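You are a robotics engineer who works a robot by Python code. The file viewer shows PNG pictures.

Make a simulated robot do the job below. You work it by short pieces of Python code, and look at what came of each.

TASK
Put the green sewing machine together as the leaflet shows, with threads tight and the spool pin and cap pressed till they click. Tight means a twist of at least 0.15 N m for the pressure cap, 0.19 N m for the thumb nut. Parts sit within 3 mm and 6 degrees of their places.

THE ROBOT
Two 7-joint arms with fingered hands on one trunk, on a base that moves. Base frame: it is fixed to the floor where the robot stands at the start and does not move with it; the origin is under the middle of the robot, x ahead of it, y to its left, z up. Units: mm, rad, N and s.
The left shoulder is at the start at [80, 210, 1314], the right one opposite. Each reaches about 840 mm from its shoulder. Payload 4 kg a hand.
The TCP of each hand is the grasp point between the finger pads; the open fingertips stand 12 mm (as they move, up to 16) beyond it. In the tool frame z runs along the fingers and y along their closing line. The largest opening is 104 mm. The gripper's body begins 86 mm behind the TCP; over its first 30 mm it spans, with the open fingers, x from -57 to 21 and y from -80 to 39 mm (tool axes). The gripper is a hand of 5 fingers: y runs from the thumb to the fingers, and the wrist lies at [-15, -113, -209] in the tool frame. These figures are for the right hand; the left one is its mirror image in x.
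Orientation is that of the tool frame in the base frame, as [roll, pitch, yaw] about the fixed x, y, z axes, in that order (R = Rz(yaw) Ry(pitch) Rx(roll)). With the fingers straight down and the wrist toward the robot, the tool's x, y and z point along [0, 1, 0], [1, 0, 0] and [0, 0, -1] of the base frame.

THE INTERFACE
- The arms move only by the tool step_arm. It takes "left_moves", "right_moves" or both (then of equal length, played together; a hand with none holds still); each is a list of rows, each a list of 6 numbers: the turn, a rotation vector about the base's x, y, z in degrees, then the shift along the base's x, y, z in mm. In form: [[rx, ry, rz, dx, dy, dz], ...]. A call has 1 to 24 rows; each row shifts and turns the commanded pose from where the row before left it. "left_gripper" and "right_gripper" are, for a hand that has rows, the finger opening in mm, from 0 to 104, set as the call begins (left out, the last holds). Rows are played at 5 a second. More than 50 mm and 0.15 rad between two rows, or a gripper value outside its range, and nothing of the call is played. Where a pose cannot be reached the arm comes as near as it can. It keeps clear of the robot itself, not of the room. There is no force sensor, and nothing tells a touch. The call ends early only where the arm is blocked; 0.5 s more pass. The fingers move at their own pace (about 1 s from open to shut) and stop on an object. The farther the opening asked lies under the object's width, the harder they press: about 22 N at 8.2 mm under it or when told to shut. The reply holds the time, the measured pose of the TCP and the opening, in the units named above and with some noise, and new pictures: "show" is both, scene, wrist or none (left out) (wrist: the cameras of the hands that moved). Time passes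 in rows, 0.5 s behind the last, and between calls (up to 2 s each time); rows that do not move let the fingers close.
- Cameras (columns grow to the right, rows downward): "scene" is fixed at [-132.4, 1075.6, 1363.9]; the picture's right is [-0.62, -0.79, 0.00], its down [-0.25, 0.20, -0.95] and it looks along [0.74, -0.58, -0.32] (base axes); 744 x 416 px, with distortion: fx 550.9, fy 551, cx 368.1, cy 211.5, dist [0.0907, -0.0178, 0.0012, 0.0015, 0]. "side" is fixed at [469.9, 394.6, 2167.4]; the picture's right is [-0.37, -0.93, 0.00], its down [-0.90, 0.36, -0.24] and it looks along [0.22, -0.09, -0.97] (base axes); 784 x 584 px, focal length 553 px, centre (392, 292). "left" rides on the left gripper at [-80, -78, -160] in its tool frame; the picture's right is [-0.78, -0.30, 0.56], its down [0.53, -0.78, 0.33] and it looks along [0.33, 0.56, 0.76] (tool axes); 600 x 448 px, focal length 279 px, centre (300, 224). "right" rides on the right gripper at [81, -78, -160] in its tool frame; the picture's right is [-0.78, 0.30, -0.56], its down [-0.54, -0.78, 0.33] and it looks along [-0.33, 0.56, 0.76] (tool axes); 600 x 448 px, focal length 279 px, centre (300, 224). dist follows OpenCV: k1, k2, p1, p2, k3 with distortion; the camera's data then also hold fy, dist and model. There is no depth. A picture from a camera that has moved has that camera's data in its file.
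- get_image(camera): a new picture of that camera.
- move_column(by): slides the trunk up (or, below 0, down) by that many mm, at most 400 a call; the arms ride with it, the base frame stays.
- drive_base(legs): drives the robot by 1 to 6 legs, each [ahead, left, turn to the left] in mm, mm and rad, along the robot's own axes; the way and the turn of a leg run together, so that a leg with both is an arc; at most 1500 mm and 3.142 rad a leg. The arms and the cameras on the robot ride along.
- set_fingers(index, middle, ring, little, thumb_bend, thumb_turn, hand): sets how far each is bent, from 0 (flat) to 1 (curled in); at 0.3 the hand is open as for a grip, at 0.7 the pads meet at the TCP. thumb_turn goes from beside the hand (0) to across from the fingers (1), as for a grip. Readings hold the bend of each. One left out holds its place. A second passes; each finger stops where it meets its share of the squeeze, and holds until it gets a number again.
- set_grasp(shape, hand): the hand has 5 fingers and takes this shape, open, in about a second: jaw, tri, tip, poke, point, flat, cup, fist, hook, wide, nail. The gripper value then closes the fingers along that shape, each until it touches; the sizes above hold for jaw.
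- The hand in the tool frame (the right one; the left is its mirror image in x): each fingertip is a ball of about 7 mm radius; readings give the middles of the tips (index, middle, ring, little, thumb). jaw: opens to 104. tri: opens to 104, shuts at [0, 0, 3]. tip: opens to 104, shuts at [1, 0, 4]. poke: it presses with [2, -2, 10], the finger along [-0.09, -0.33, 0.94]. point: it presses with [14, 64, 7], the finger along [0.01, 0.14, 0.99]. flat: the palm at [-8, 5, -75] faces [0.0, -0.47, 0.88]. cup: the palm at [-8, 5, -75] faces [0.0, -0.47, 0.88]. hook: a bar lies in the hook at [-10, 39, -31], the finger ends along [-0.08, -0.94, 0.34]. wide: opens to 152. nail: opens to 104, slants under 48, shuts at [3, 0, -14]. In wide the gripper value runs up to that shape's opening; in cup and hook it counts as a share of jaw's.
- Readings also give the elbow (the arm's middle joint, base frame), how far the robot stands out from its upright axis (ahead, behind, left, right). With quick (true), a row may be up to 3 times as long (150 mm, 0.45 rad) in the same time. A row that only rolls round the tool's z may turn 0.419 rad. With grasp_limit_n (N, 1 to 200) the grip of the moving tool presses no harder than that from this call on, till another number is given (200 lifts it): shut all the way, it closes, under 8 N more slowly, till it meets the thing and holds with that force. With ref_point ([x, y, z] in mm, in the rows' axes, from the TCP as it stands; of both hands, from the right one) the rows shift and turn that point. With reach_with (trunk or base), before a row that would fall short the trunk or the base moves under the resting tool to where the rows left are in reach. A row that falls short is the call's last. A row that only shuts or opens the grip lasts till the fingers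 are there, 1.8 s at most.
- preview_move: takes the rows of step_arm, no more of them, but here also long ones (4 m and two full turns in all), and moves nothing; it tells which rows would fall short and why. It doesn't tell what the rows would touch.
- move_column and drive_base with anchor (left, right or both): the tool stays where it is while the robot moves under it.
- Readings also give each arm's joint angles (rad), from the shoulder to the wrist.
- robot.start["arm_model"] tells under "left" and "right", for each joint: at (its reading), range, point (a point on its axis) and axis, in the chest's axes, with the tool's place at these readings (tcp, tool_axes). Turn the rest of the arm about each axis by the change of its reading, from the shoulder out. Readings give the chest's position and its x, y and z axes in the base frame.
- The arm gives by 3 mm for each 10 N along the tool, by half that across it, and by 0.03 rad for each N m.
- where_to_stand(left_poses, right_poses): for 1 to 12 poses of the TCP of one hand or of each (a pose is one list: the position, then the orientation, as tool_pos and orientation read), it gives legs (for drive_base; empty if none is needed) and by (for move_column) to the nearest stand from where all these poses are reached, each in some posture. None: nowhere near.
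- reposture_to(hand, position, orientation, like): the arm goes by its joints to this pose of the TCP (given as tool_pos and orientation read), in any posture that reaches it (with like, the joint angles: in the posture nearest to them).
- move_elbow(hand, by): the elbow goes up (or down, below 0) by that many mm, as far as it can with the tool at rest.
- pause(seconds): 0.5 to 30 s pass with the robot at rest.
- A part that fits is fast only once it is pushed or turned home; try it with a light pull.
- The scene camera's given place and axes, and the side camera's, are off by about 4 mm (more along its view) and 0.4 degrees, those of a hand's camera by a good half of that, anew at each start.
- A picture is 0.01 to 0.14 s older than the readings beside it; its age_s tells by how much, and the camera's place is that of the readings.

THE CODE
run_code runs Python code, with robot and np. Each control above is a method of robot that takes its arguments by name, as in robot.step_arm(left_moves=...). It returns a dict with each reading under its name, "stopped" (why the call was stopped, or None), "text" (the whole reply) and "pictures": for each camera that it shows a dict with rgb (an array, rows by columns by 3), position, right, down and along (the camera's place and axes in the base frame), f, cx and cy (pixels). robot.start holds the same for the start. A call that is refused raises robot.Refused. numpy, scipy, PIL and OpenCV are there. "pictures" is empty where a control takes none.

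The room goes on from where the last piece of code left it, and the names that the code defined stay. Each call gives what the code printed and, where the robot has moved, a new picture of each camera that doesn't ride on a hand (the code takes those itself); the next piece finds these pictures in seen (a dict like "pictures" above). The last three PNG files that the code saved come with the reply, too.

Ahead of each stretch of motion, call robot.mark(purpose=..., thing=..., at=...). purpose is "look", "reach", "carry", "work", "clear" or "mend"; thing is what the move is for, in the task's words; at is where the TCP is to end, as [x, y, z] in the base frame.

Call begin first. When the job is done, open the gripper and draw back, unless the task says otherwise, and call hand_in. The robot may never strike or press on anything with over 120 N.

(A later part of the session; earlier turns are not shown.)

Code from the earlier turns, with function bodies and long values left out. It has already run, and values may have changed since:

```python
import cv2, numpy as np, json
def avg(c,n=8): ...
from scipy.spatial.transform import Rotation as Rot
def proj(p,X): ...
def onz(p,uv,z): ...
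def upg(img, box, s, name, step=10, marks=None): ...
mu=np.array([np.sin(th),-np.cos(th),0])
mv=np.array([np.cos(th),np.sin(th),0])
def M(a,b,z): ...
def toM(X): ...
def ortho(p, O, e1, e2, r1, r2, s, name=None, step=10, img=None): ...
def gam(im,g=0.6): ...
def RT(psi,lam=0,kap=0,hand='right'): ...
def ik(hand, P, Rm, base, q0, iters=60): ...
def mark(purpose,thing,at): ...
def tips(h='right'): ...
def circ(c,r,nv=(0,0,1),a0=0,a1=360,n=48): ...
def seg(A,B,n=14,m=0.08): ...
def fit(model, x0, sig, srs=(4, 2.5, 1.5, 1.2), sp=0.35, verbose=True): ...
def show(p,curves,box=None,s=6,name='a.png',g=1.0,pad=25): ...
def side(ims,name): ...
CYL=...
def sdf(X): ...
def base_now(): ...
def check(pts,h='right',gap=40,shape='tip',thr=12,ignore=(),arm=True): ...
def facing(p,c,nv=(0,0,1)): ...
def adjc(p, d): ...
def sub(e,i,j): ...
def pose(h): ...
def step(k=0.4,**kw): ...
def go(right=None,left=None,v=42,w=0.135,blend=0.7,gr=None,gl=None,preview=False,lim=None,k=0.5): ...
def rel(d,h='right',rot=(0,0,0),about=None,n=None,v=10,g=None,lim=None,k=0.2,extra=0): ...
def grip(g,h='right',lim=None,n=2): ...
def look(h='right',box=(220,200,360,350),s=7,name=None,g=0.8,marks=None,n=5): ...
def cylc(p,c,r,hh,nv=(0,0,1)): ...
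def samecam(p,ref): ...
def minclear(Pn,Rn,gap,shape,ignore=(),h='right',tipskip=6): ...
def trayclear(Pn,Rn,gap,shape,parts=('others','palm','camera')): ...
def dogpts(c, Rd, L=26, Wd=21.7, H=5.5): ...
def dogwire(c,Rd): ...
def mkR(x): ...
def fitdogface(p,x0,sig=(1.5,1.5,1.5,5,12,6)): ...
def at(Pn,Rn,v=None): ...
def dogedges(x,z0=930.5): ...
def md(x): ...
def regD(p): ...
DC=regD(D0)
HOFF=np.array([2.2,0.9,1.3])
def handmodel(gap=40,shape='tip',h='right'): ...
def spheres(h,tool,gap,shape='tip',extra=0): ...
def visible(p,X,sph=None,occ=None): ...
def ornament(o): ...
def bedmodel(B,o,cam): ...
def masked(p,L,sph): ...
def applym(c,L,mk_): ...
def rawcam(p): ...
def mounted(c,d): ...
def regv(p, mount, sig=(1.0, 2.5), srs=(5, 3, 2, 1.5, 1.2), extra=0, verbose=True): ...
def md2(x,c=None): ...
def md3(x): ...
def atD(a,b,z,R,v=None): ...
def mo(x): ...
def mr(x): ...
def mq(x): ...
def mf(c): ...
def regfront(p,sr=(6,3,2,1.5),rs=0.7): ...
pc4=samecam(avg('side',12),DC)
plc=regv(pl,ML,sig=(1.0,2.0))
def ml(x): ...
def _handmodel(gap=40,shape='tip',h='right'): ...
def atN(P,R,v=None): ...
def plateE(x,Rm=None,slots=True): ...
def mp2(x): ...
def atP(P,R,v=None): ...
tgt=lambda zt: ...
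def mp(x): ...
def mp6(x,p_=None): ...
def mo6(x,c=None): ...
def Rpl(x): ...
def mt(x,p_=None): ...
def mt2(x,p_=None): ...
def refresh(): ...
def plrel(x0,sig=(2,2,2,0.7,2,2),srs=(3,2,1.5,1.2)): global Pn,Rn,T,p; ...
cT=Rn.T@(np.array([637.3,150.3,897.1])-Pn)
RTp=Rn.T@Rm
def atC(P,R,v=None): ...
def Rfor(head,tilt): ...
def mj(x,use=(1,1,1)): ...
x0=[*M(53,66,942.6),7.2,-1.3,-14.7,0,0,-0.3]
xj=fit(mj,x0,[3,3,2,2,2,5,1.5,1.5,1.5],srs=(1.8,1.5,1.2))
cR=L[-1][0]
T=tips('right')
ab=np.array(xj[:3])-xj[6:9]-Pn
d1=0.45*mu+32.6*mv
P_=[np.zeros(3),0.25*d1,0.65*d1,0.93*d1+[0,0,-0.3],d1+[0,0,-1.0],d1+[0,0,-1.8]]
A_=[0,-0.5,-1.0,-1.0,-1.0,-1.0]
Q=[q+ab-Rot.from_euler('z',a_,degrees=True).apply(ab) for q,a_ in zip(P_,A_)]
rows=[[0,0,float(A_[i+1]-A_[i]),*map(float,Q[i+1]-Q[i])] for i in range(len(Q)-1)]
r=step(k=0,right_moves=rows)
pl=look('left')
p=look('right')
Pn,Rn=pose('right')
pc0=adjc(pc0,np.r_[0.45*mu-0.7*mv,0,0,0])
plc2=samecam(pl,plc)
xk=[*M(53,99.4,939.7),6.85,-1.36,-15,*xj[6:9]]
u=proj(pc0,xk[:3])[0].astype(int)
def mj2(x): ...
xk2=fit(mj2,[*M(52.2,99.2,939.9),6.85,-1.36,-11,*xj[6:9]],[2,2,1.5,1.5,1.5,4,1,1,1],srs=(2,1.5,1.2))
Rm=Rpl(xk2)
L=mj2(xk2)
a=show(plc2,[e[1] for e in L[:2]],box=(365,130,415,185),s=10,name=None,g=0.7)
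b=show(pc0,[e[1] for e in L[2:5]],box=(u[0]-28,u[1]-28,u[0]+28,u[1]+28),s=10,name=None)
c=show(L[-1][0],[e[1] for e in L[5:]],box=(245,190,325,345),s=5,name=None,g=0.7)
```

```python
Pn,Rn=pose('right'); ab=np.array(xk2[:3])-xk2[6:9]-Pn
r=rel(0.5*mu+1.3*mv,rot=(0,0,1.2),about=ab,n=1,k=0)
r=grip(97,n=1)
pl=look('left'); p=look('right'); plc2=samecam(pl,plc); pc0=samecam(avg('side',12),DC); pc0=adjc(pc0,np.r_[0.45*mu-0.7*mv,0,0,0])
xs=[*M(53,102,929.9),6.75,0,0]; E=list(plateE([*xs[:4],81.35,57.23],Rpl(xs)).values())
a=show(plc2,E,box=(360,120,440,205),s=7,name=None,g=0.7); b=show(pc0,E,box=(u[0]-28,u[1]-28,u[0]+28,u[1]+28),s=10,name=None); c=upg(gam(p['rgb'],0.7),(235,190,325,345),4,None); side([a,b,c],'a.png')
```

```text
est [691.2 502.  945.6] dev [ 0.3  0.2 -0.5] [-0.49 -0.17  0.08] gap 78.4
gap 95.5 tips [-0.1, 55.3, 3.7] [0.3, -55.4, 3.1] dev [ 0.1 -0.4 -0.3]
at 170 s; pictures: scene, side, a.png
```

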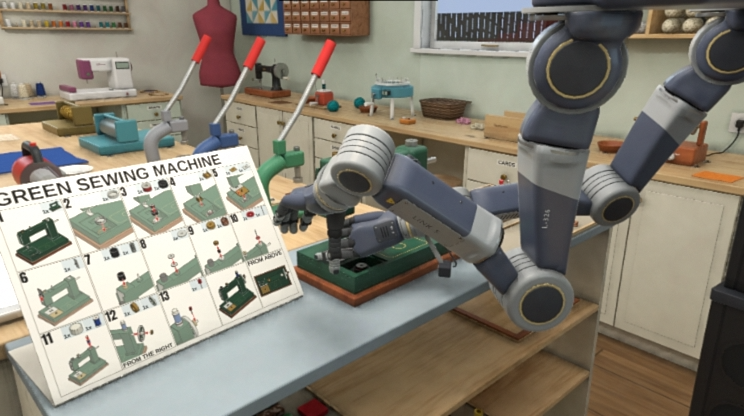

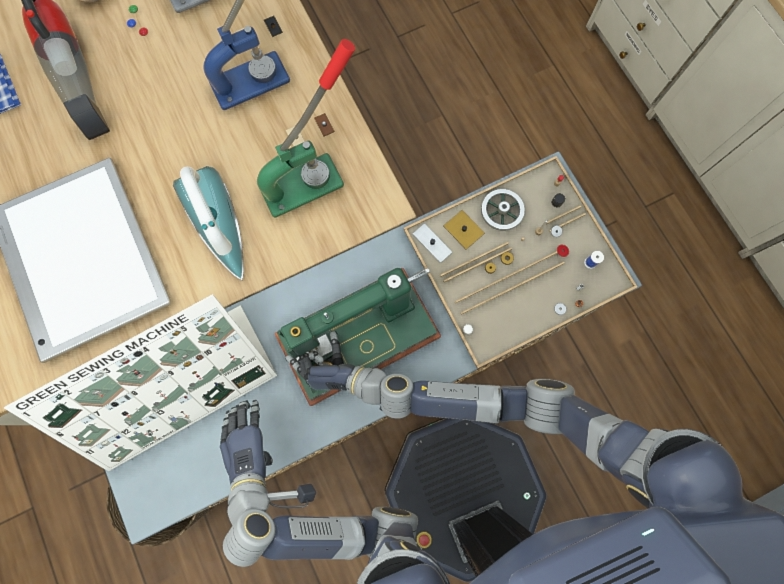

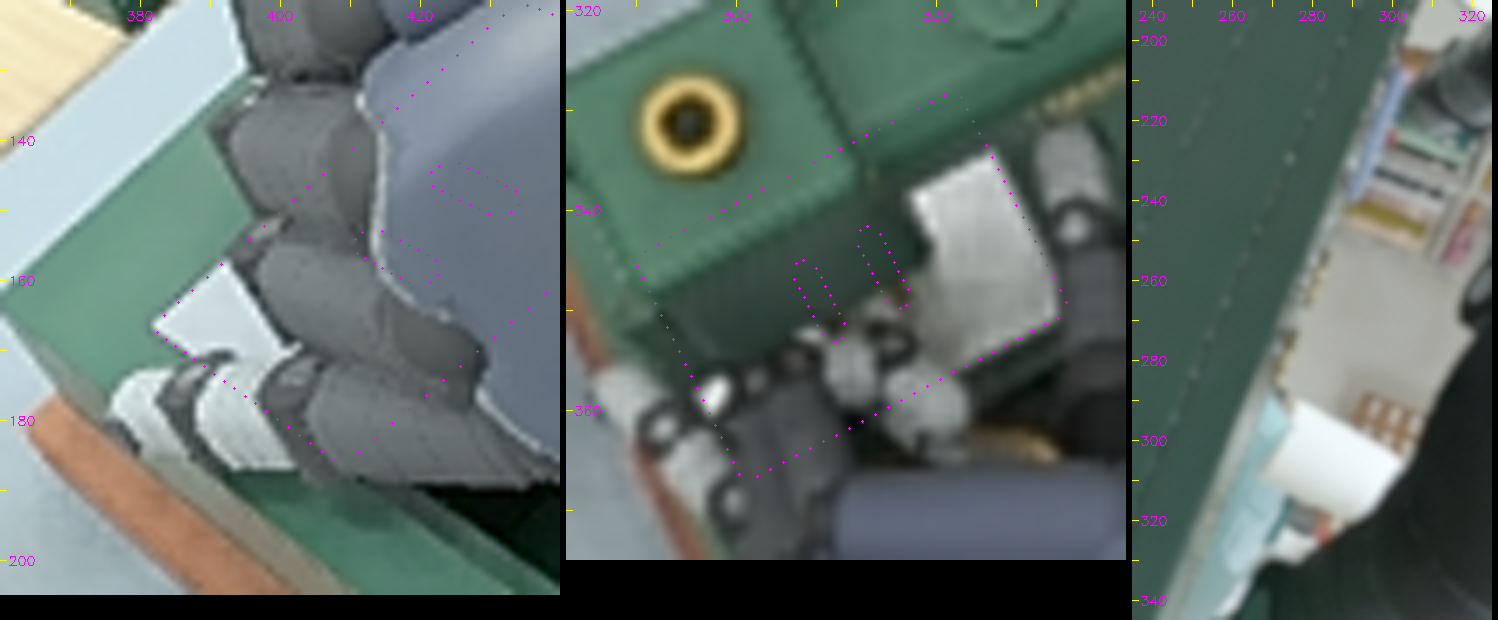

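```python
CYL['cap']=[612,156,12,885,897]
for psi,lam in ((6.75,0),(30,0),(50,0),(70,0),(50,15),(70,15),(96.75,20),(96.75,30),(96.75,50),(110,52)):
    w_=at(M(53,40.5,944),RT(psi,lam)); w2=at([839,66,899],RT(psi-76.75,lam))
    print(psi,lam,minclear(*w_,22,'tip',ignore=('bed',)),minclear(*w2,26,'tip',ignore=('table','spk')),trayclear(*w2,26,'tip'),np.round(ik('right',*w2,base_now(),[0.5,0.3,-0.6,1.4,0.2,-1,-0.3])[1],3))
```

```text
6.75 0 (-0.8, 'others/head') (23.9, 'index/wheel') 32.5 0.0
30 0 (-6.2, 'others/head') (28.5, 'others/wheel') 32.5 0.0
50 0 (-14.5, 'others/head') (26.7, 'others/wheel') 32.5 0.0
70 0 (-20.5, 'others/head') (26.9, 'others/wheel') 32.5 0.0
50 15 (-7.0, 'others/head') (21.2, 'wrist/shaft') 33.4 0.0
70 15 (-7.4, 'others/head') (23.2, 'camera/shaft') 33.4 0.0
96.75 20 (2.3, 'others/rails') (39.9, 'camera/shaft') 33.3 0.0
96.75 30 (10.2, 'others/rails') (43.2, 'thumb/wheel') 32.2 0.0
96.75 50 (26.0, 'others/rails') (10.8, 'camera/bed') 27.5 0.0
110 52 (33.0, 'others/rails') (20.3, 'index/fpk') 26.9 0.0
at 170 s; pictures: none, as the robot has not moved
```

```python
Pn,Rn=pose('right'); SK=np.array([839,65,898.])
way=[(Pn-40*mv+[0,0,7],Rn,18),(Pn-95*mv+70*mu+[0,0,45],RT(95,58),40),at([590,200,1000],RT(75,48),45),at([720,60,975],RT(48,48),45),at(SK+[-8,6,28],RT(33,50),30)]
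pts=go(right=way,preview=True)['right']; check(pts,'right',80,'tip',14)
```

```text
20 every row is in reach
right 
clear 20 ikerr 0.0 {'index/bed': (np.float64(4.2), 0), 'thumb/bed': (np.float64(3.6), 0), 'others/head': (np.float64(2.0), 0), 'others/foot': (np.float64(11.3), 0), 'others/bars': (np.float64(10.2), 0), 'others/rails': (np.float64(1.9), 0)} [ 0.1   0.47 -0.5   1.22 -0.49 -0.83 -0.24]
at 170 s; pictures: scene, side
```

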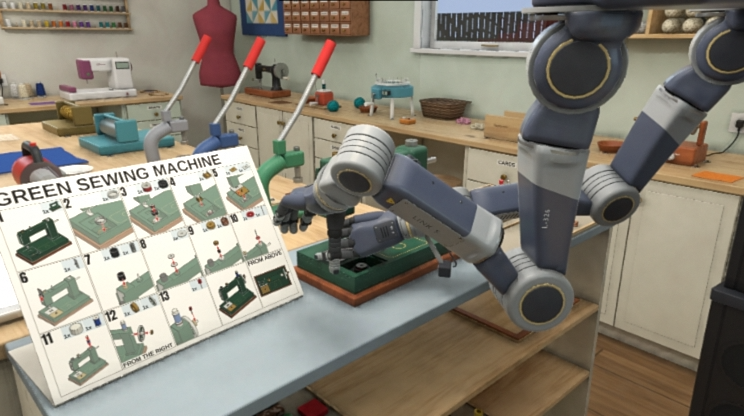

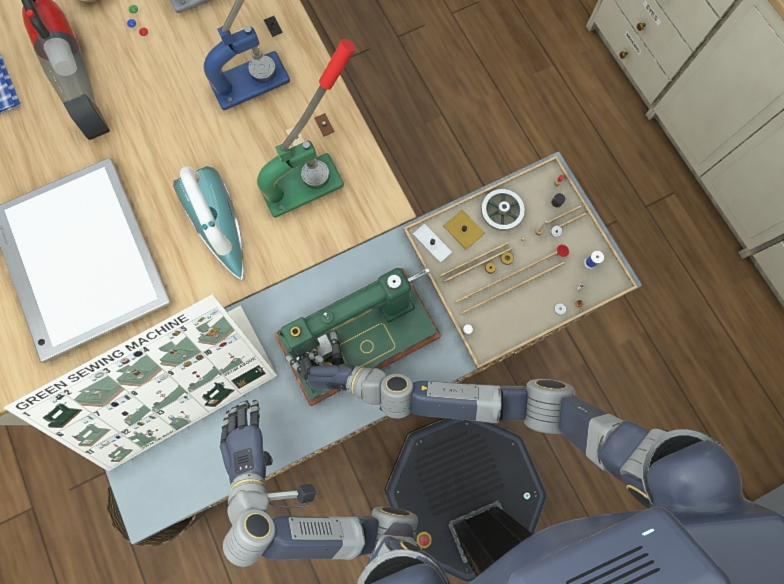

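```python
way[0]=(Pn-40*mv+[0,0,4],Rn,18)
mark('reach','slide plate',at(SK,RT(33,50))[0])
r=go(right=way)
p=look('right'); pl=look('left'); upg(gam(pl['rgb'],0.8),(370,110,540,220),7,'b.png')
u=proj(p,SK)[0].astype(int); upg(gam(p['rgb'],0.7),(u[0]-70,u[1]-70,u[0]+70,u[1]+70),8,'a.png',marks=proj(p,np.array([SK])));
```

```text
right n 20 at [828.2  71.3 930.9] err [-0.6 -1.1 -0.6] [-0.2   0.1   0.11] gap 95.4 q [ 0.07  0.46 -0.46  1.23 -0.5  -0.83 -0.27] elb [ 370.   29. 1039.]
at 175 s; pictures: scene, side, b.png, a.png
```

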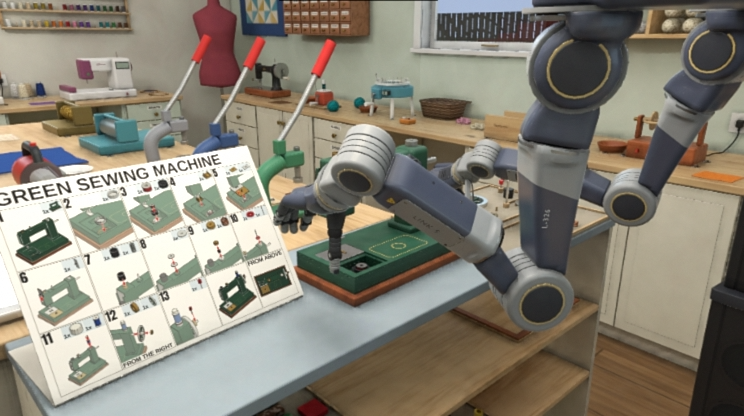

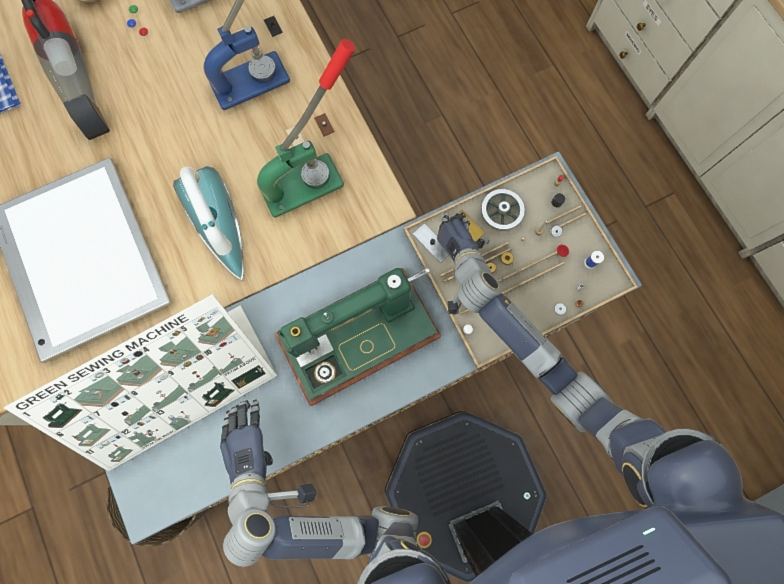

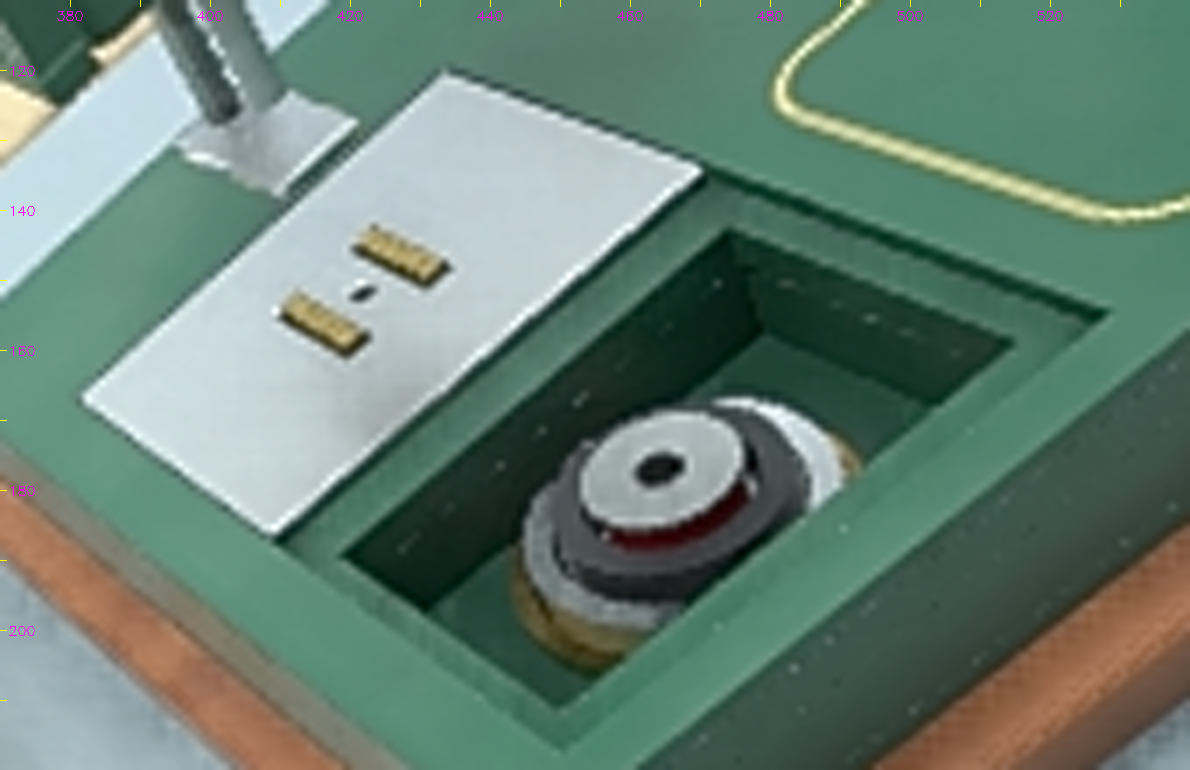

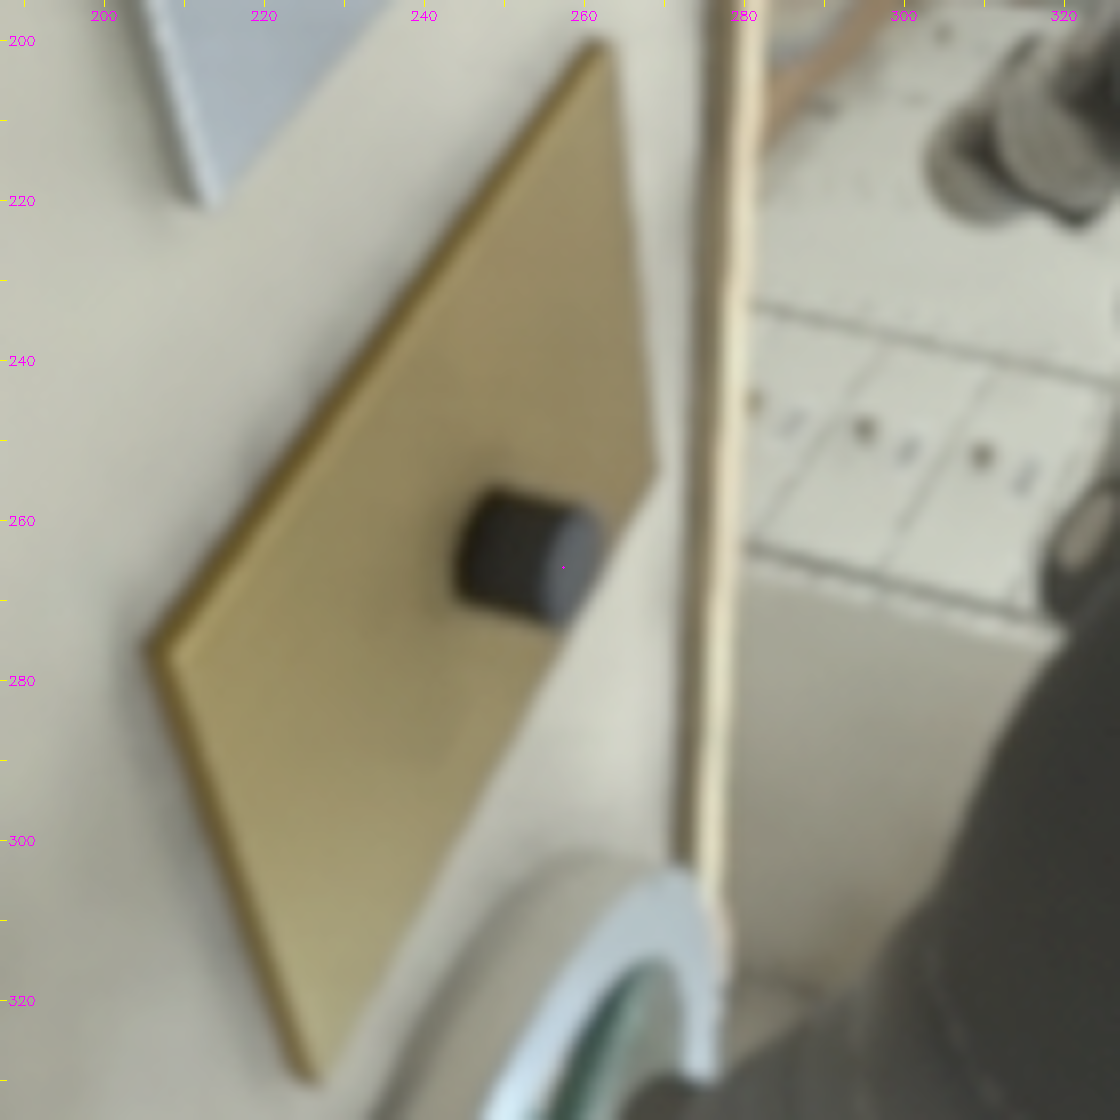

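```python
def rectE(c,Rm,L,Wd,n=16):
    c=np.array(c,float); P_=lambda u,v: c+Rm@[u,v,0]; L/=2; Wd/=2
    return {'+x':seg(P_(L,-Wd),P_(L,Wd),n,0.05),'-x':seg(P_(-L,-Wd),P_(-L,Wd),n,0.05),'+y':seg(P_(-L,Wd),P_(L,Wd),n,0.05),'-y':seg(P_(-L,-Wd),P_(L,-Wd),n,0.05)}
Rz=lambda a: Rot.from_euler('z',a,degrees=True).as_matrix()
pcs=samecam(pc4,DC)
def ms(x):
    c=np.array(x[:3]); Rm=Rz(x[3]); E=rectE(c,Rm,x[4],x[5]); B_=rectE(c-[0,0,x[6]],Rm,x[4],x[5])
    kc=c+Rm@[x[9],x[10],x[8]]
    L=[(p,E[k]) for k in E]+[(p,B_['+y']),(p,B_['-x'])]+[(p,e) for e in cylc(p,kc,x[7],x[8])]+[(p,circ(kc,x[7],(0,0,1),facing(p,kc)-80,facing(p,kc)+80,12))]
    cs=adjc(pcs,np.r_[x[11:13],0,0,0,0]); L+=[(cs,E[k]) for k in E]+[(cs,circ(kc,x[7],n=12))]
    return L
xs=fit(ms,[838.6,65,888.6,20,81.3,62.7,3.3,6,9.5,0,0,0,0],[3,3,3,2,1,1,0.7,1,1.5,1,1,3,3],srs=(2.5,1.8,1.2))
show(p,[e[1] for e in ms(xs)[:11]],s=8,name='a.png',g=0.7,pad=8);
```

```text
fit [842.22  62.92 887.02  20.02  83.14  64.78   2.9    5.99  10.13   1.3   -1.73   3.17  -3.4 ] sd [0.6  0.4  0.3  0.12 0.27 0.24 0.08 0.06 0.13 0.16 0.19 0.53 0.36] n 233 med 0.13
at 175 s; pictures: a.png
```

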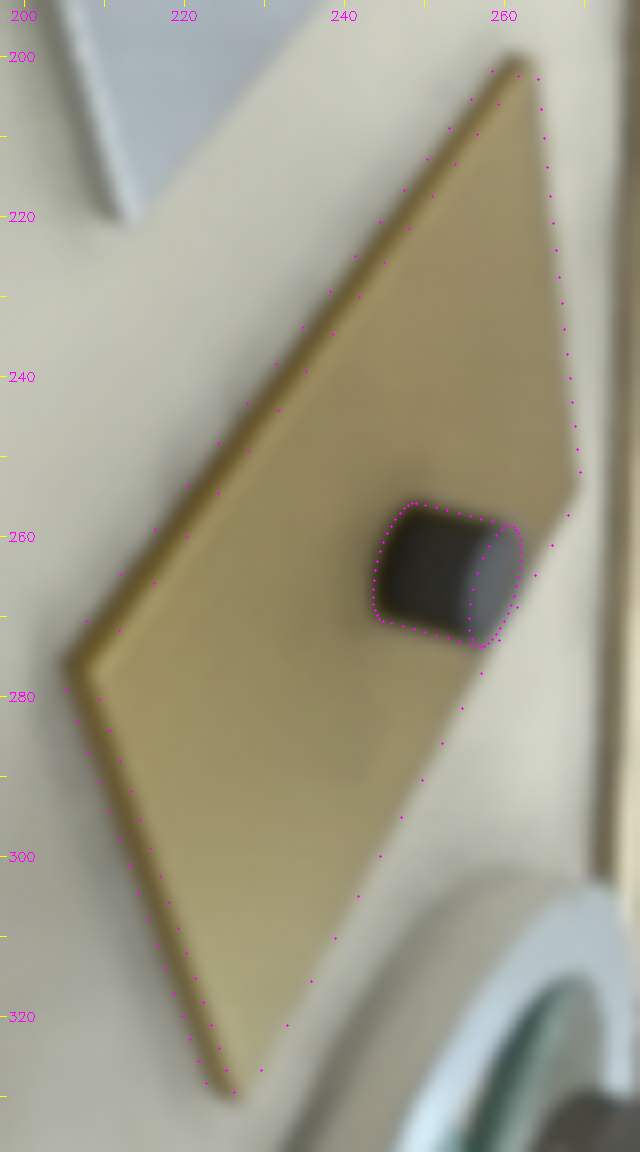

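```python
def ms2(x,full=True):
    c=np.array(x[:3]); Rm=Rz(x[3]); E=rectE(c,Rm,81.35,x[4]); B_=rectE(c-[0,0,x[5]],Rm,81.35,x[4]); kc=c+[0,0,x[7]]
    if full: return [(p,E[k]) for k in E]+[(p,B_['+y']),(p,B_['-x'])]+[(p,e) for e in cylc(p,kc,x[6],x[7])]
    return [(p,E['+y']),(p,B_['+y']),(p,sub(E['-x'],8,None)),(p,sub(B_['-x'],8,None))]+[(p,e) for e in cylc(p,kc,x[6],x[7])]
xs=fit(ms2,[839,65,888.4,20,63.3,3,5.9,9.9],[4,4,3,2,1,0.7,0.5,1],srs=(2.5,1.8,1.2))
Kc=np.array(xs[:3])+[0,0,xs[7]]; Rg=RT(33,51)
way=[at(Kc+[0,0,12],Rg,10),at(Kc+[0,0,3.5],Rg,6)]
check([at(Kc,Rg)],'right',26,'tip',14)
r=go(right=way,gr=26); print(tips('right')[[0,4]])
p=look('right'); Pn,Rn=pose('right'); T=tips('right')
xs2=fit(lambda x:ms2(x,False),list(xs),[2,2,2,0.3,0.01,0.01,0.01,0.01],srs=(3,1.8,1.2)); Kc=np.array(xs2[:3])+[0,0,xs2[7]]
yd=Rn[:,1]; xd_=np.cross(yd,[0,0,-1.]); Hm=np.array([xd_,yd,[0,0,1.]])
for i in (0,4): print(i,(Hm@(Pn+Rn@(T[i]+HOFF)-Kc)).round(1))
show(p,[e[1] for e in ms2(xs2,False)]+[np.array([Pn+Rn@(T[0]+HOFF),Pn+Rn@(T[4]+HOFF)])],box=(225,195,335,350),s=7,name='a.png',g=0.7);
```

```text
fit [838.55  65.28 888.83  20.05  63.3    2.89   5.65  10.96] sd [0.3  0.22 0.17 0.13 0.21 0.08 0.07 0.12] n 148 med 0.16
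clear 1 ikerr 0.0 {'index/table': (np.float64(11.3), 0), 'index/spk': (np.float64(6.2), 0), 'thumb/table': (np.float64(11.0), 0), 'thumb/spk': (np.float64(7.1), 0)} [ 0.07  0.47 -0.46  1.11 -0.57 -0.73 -0.18]
right n 5 at [836.6  67.5 909.1] err [0.3 0.8 0.3] [0.02 0.05 0.02] gap 25.4 q [ 0.06  0.47 -0.46  1.13 -0.56 -0.75 -0.2 ] elb [ 378.   27. 1038.]
[[  0.2  18.9   3.7]
 [ -0.2 -21.5   2.7]]
fit [838.45  63.77 888.14  20.06  63.3    2.89   5.65  10.96] sd [0.35 0.25 0.17 0.17 0.01 0.01 0.01 0.01] n 94 med 0.21
0 [ 1.5 19.9  4.8]
4 [  2.  -20.5   5.7]
at 177 s; pictures: scene, side, a.png
```

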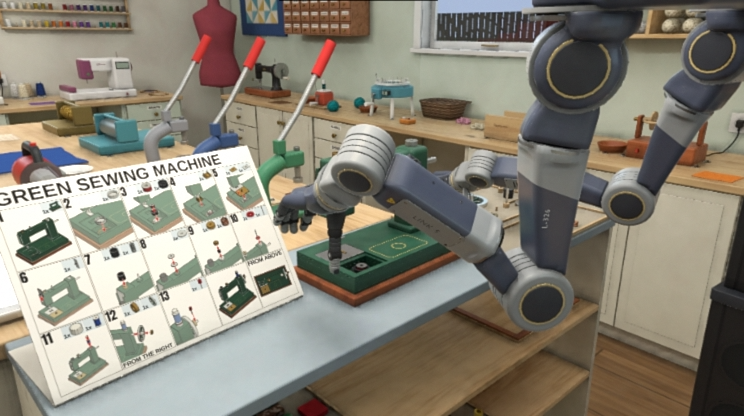

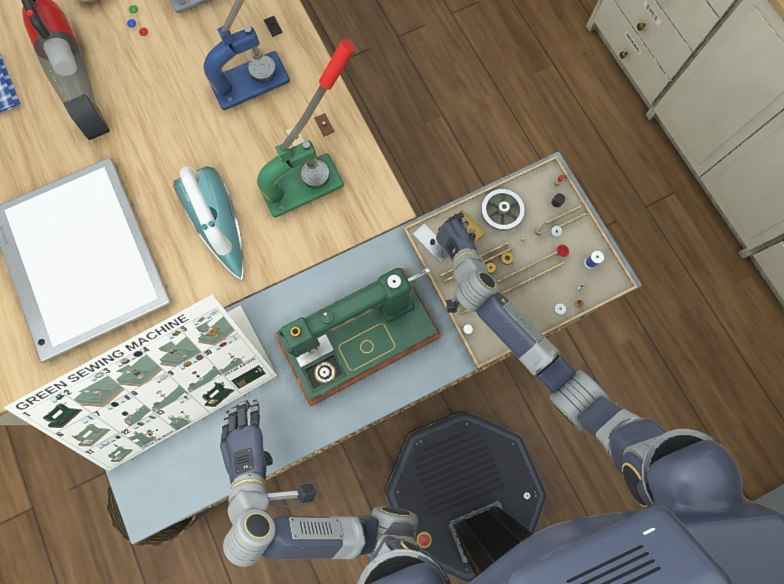

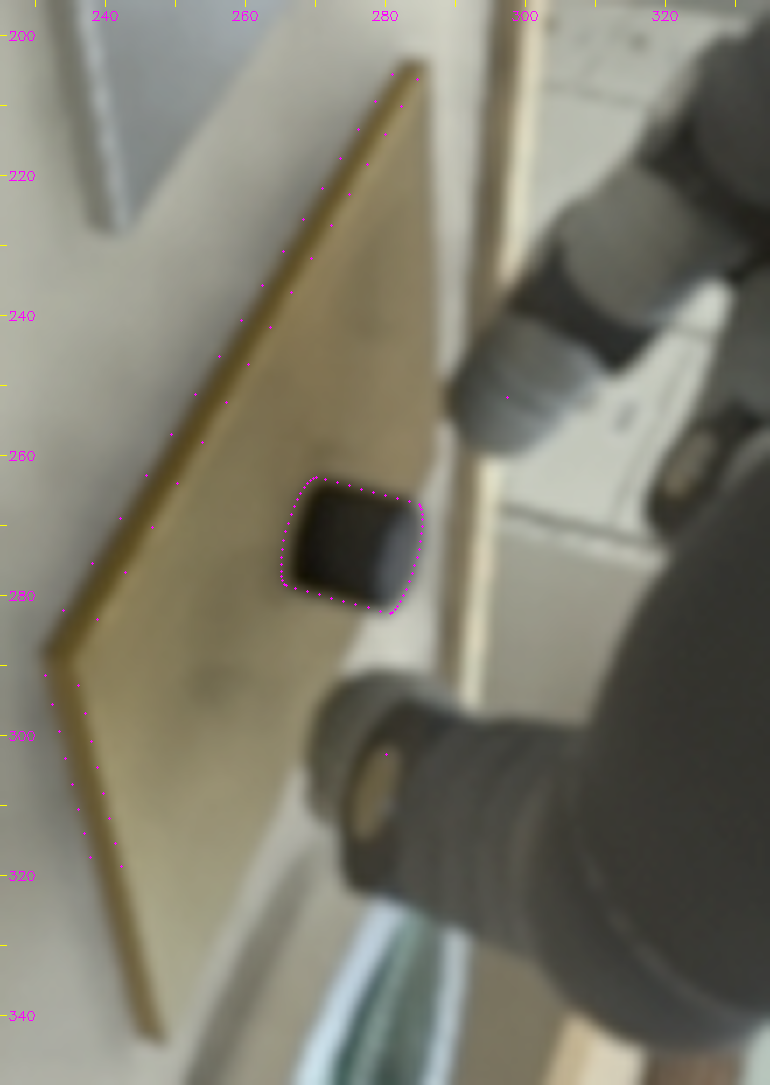

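```python
d=-1.6*xd_+[0,0,-6.3]
r=step(k=0,right_moves=[[0,0,0,*map(float,[d[0],d[1],-4])],[0,0,0,0,0,-2.3]]); print(step.dev.round(1))
r=grip(0,lim=5,n=1)
p=look('right'); Pn,Rn=pose('right'); T=tips('right')
xs3=fit(lambda x:ms2(x,False),list(xs2),[2,2,2,2,0.01,0.01,0.01,0.01],srs=(3,1.8,1.2)); Kc=np.array(xs3[:3])+[0,0,xs3[7]]
for i in (0,4): print(i,(Hm@(Pn+Rn@(T[i]+HOFF)-Kc)).round(1))
show(p,[e[1] for e in ms2(xs3,False)]+[np.array([Pn+Rn@(T[0]+HOFF),Pn+Rn@(T[4]+HOFF)])],box=(225,195,335,350),s=7,name='a.png',g=0.7);
```

```text
[0.5 0.2 0.5]
gap 7.6 tips [0.7, 9.0, 3.3] [0.7, -14.0, 3.0] dev [0.5 0.3 0.5]
fit [837.85  62.57 887.07  20.09  63.3    2.88   5.65  10.96] sd [0.39 0.27 0.17 0.21 0.01 0.01 0.01 0.01] n 82 med 0.16
0 [ 1.2 11.2 -0.6]
4 [  1.5 -11.8  -0.4]
at 180 s; pictures: scene, side, a.png
```

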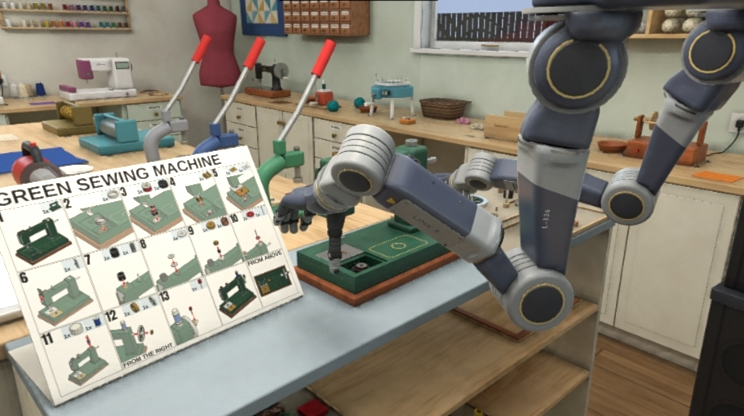

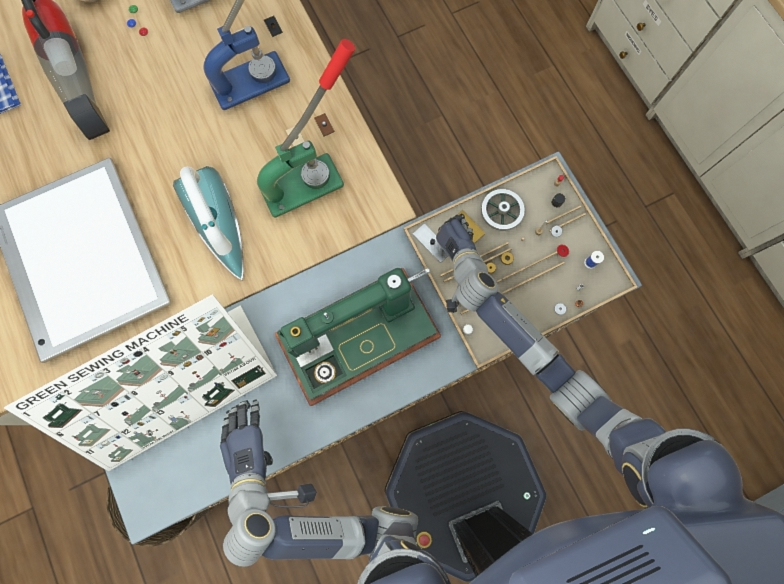

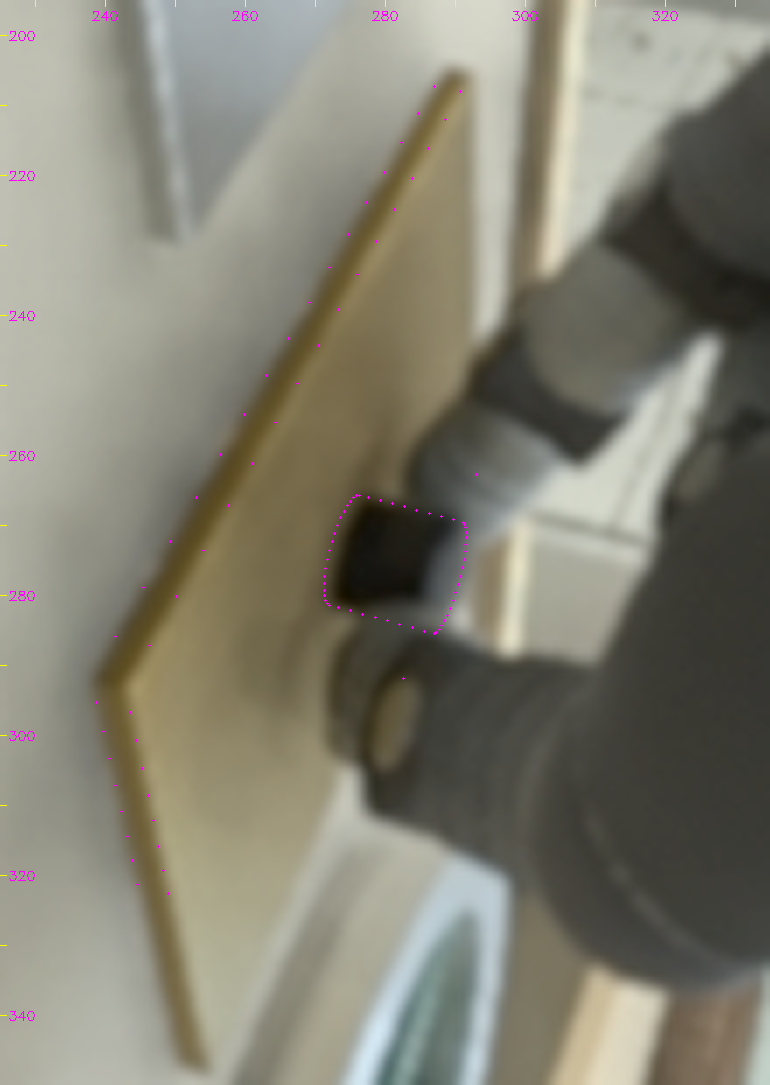

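```python
def hold(c,Rm):
    global cT,RTp
    Pn,Rn=pose('right'); cT=Rn.T@(np.array(c,float)-Pn); RTp=Rn.T@Rm
def objclear(pts,X,ign=()):
    best=(99,'',0)
    for i,(P_,R_) in enumerate(pts):
        d=sdf(P_+(cT+np.array(X)@RTp.T)@R_.T)
        for k in d:
            if k not in ign and d[k].min()<best[0]: best=(round(float(d[k].min()),1),k,i)
    return best
hold([xs3[0],xs3[1],xs3[2]-2.9],Rz(20.07))     # plate's bottom centre
Rh=lambda a: Rz(a)@RTp.T
way=[atC([825,62,935],Rh(21),22),atC([715,55,968],Rh(38),42),atC([590,190,975],Rh(66),45),atC(M(190,-8,965),Rh(86),45),atC(M(80,28,950),Rh(95),38),atC(M(53,39,937),Rh(96.75),16)]
pts=go(right=way,preview=True)['right']; check(pts,'right',8,'tip',14)
Xs=[[i*40.7,j*31.7,0] for i in(-1,-0.5,0,0.5,1) for j in(-1,0,1)]; print(objclear(pts[1:-2],Xs,('spk',)))
```

```text
20 every row is in reach
right 
clear 20 ikerr 0.0 {'index/spk': (np.float64(-0.2), 0), 'thumb/spk': (np.float64(2.1), 0), 'thumb/bed': (np.float64(11.7), 19), 'index/bed': (np.float64(12.0), 19)} [-0.24  0.56 -0.93  1.31  0.41 -0.62 -1.08]
(14.6, 'bed', 16)
at 180 s; pictures: scene, side
```

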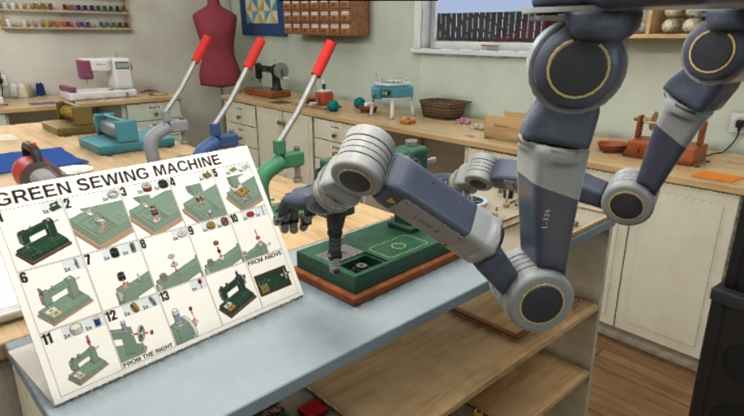

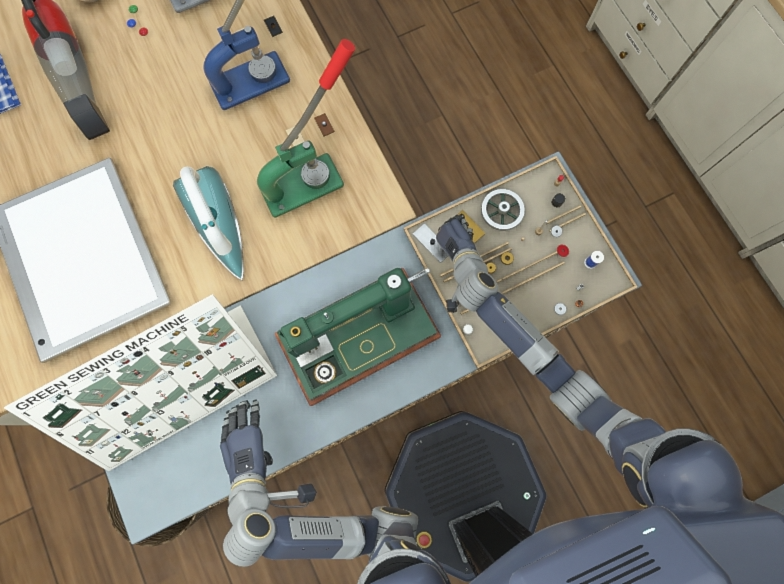

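```python
def ms6(x):
    c=np.array(x[:3]); Rm=Rpl(x); E=rectE(c,Rm,81.35,63.3); B_=rectE(c-2.9*Rm[:,2],Rm,81.35,63.3); kc=c+10.96*Rm[:,2]
    return [(p,E['+y']),(p,B_['+y']),(p,E['-x']),(p,B_['-x']),(p,sub(E['+x'],8,None)),(p,sub(E['-y'],0,4))]
def inhand(sig=(2,2,2,3,4,4),srs=(4,2.5,1.5),n=2):
    global p,Pn,Rn,T
    p=look('right',n=n); Pn,Rn=pose('right'); T=tips('right'); Rw=Rn@RTp; e=Rot.from_matrix(Rw).as_euler('ZYX',degrees=True)
    x0=np.r_[Pn+Rn@cT+2.9*Rw[:,2],e[0],e[2],e[1]]; x=fit(ms6,x0,sig,srs=srs); print('shift',(x-x0).round(1),T[[0,4]].tolist()); return x,x-x0
mark('carry','slide plate',way[-1][0])
r=step(k=0,right_moves=[[0,0,0,0,0,5],[0,0,0,0,0,8]])
x,dx=inhand(); ims=[show(p,[e[1] for e in ms6(x)],box=(225,195,335,350),s=5,name=None,g=0.7)]
if dx[2]>-1.5 and max(abs(dx[4:]))<6 and T[0][1]-T[4][1]>21:
    r=go(right=way); x,dx=inhand(n=3); ims.append(show(p,[e[1] for e in ms6(x)],box=(215,185,335,350),s=5,name=None,g=0.7)); print(toM(x[:3]))
    pl=look('left',n=3); upg(gam(pl['rgb'],0.7),(380,110,550,240),6,'b.png')
side(ims,'a.png')
```

```text
fit [833.54  64.85 901.78  17.04  -1.81   0.43] sd [0.59 0.44 0.23 0.28 0.16 0.13] n 63 med 0.25
shift [-4.3  2.3  1.7 -3.  -1.8  0.4] [[0.7, 9.0, 3.3], [0.7, -13.9, 3.5]]
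right n 19 at [630.3 498.4 956.9] err [1.  1.5 1.4] [-0.3  -0.06 -0.09] gap 1.1 q [-0.29  0.55 -0.85  1.31  0.39 -0.64 -1.12] elb [ 397.   72. 1051.]
fit [637.12 496.17 939.03  83.03  -1.22   2.47] sd [0.96 0.98 0.43 0.52 0.26 0.25] n 28 med 0.38
shift [  4.   -1.2  -1.6 -13.7  -1.2   2.3] [[1.6, 3.5, 3.8], [-1.3, -9.0, 3.0]]
[ 54.017  43.47  939.031]
at 185 s; pictures: scene, side, b.png, a.png
```

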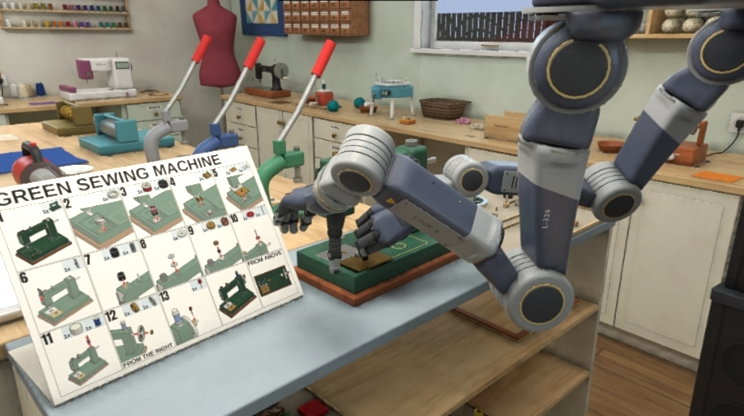

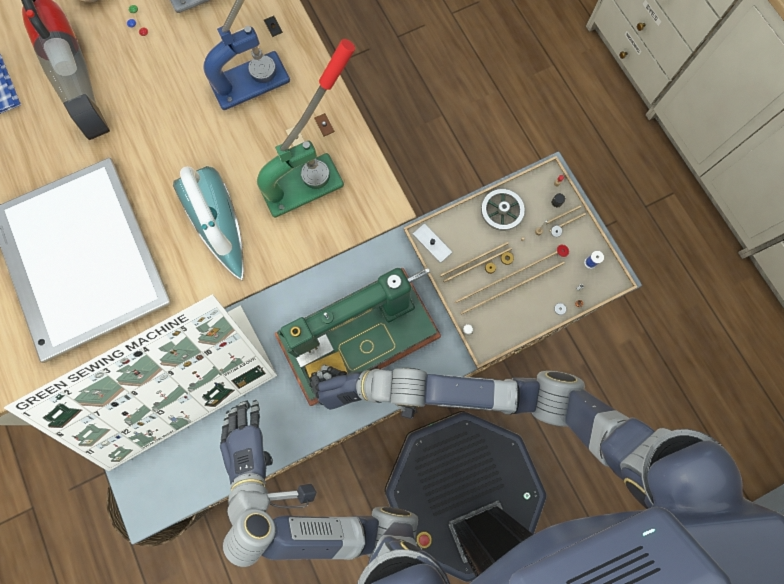

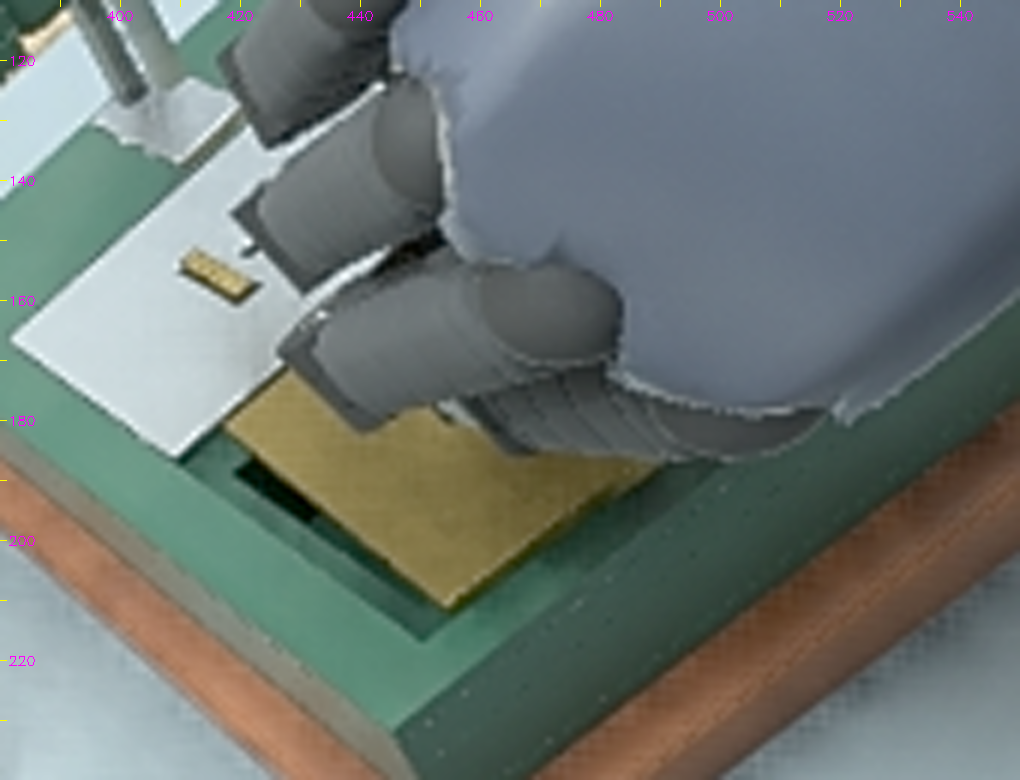

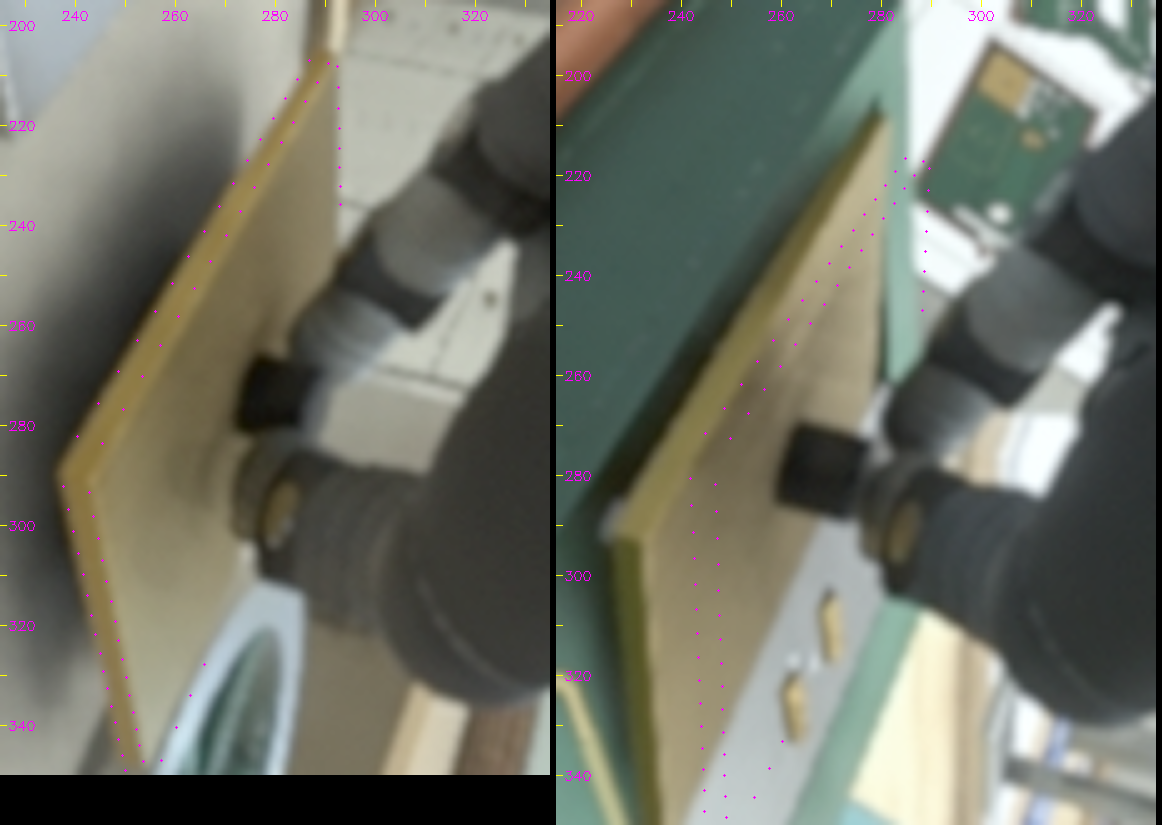

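```python
pl=look('left'); p=look('right'); Pn,Rn=pose('right'); plc2=samecam(pl,plc); pc0=samecam(avg('side',12),DC); pc0=adjc(pc0,np.r_[0.45*mu-0.7*mv,0,0,0])
for q in ((417.5,181),(454.5,210.5)): print(toM(np.ravel(onz(plc2,np.array(q),933))))
# plate frame: +x to the machine's left, +y to the front
def msl(x):
    c=np.array(x[:3]); Rm=Rpl(x); E=rectE(c,Rm,81.35,x[9]); B_=rectE(c-3.5*Rm[:,2],Rm,81.35,x[9]); kc=c+10*Rm[:,2]; cr=adjc(p,np.r_[x[6:9],0,0,0])
    return [(plc2,E['+x']),(plc2,sub(B_['+y'],8,None)),(plc2,sub(E['+y'],8,None)),(plc2,sub(E['-y'],14,None)),(cr,E['+y']),(cr,B_['+y']),(cr,E['-x']),(cr,sub(E['+x'],3,None))]+[(cr,e) for e in cylc(cr,kc,5.7,10,Rm[:,2])[1:]]
x0=[*M(63,40,932.5),92,0,1.5,0,0,0,63.3]
L=msl(np.array(x0)); side([show(plc2,[e[1] for e in L[:4]],box=(400,150,510,225),s=7,name=None,g=0.7),show(L[-1][0],[e[1] for e in L[4:]],box=(215,185,315,370),s=5,name=None,g=0.7)],'a.png')
ortho(pc0,M(0,0,933),mu,mv,(0,120),(-10,110),7,'b.png');
```

```text
[ 21.539  68.428 933.   ]
[ 17.937  10.295 933.   ]
at 185 s; pictures: a.png, b.png
```

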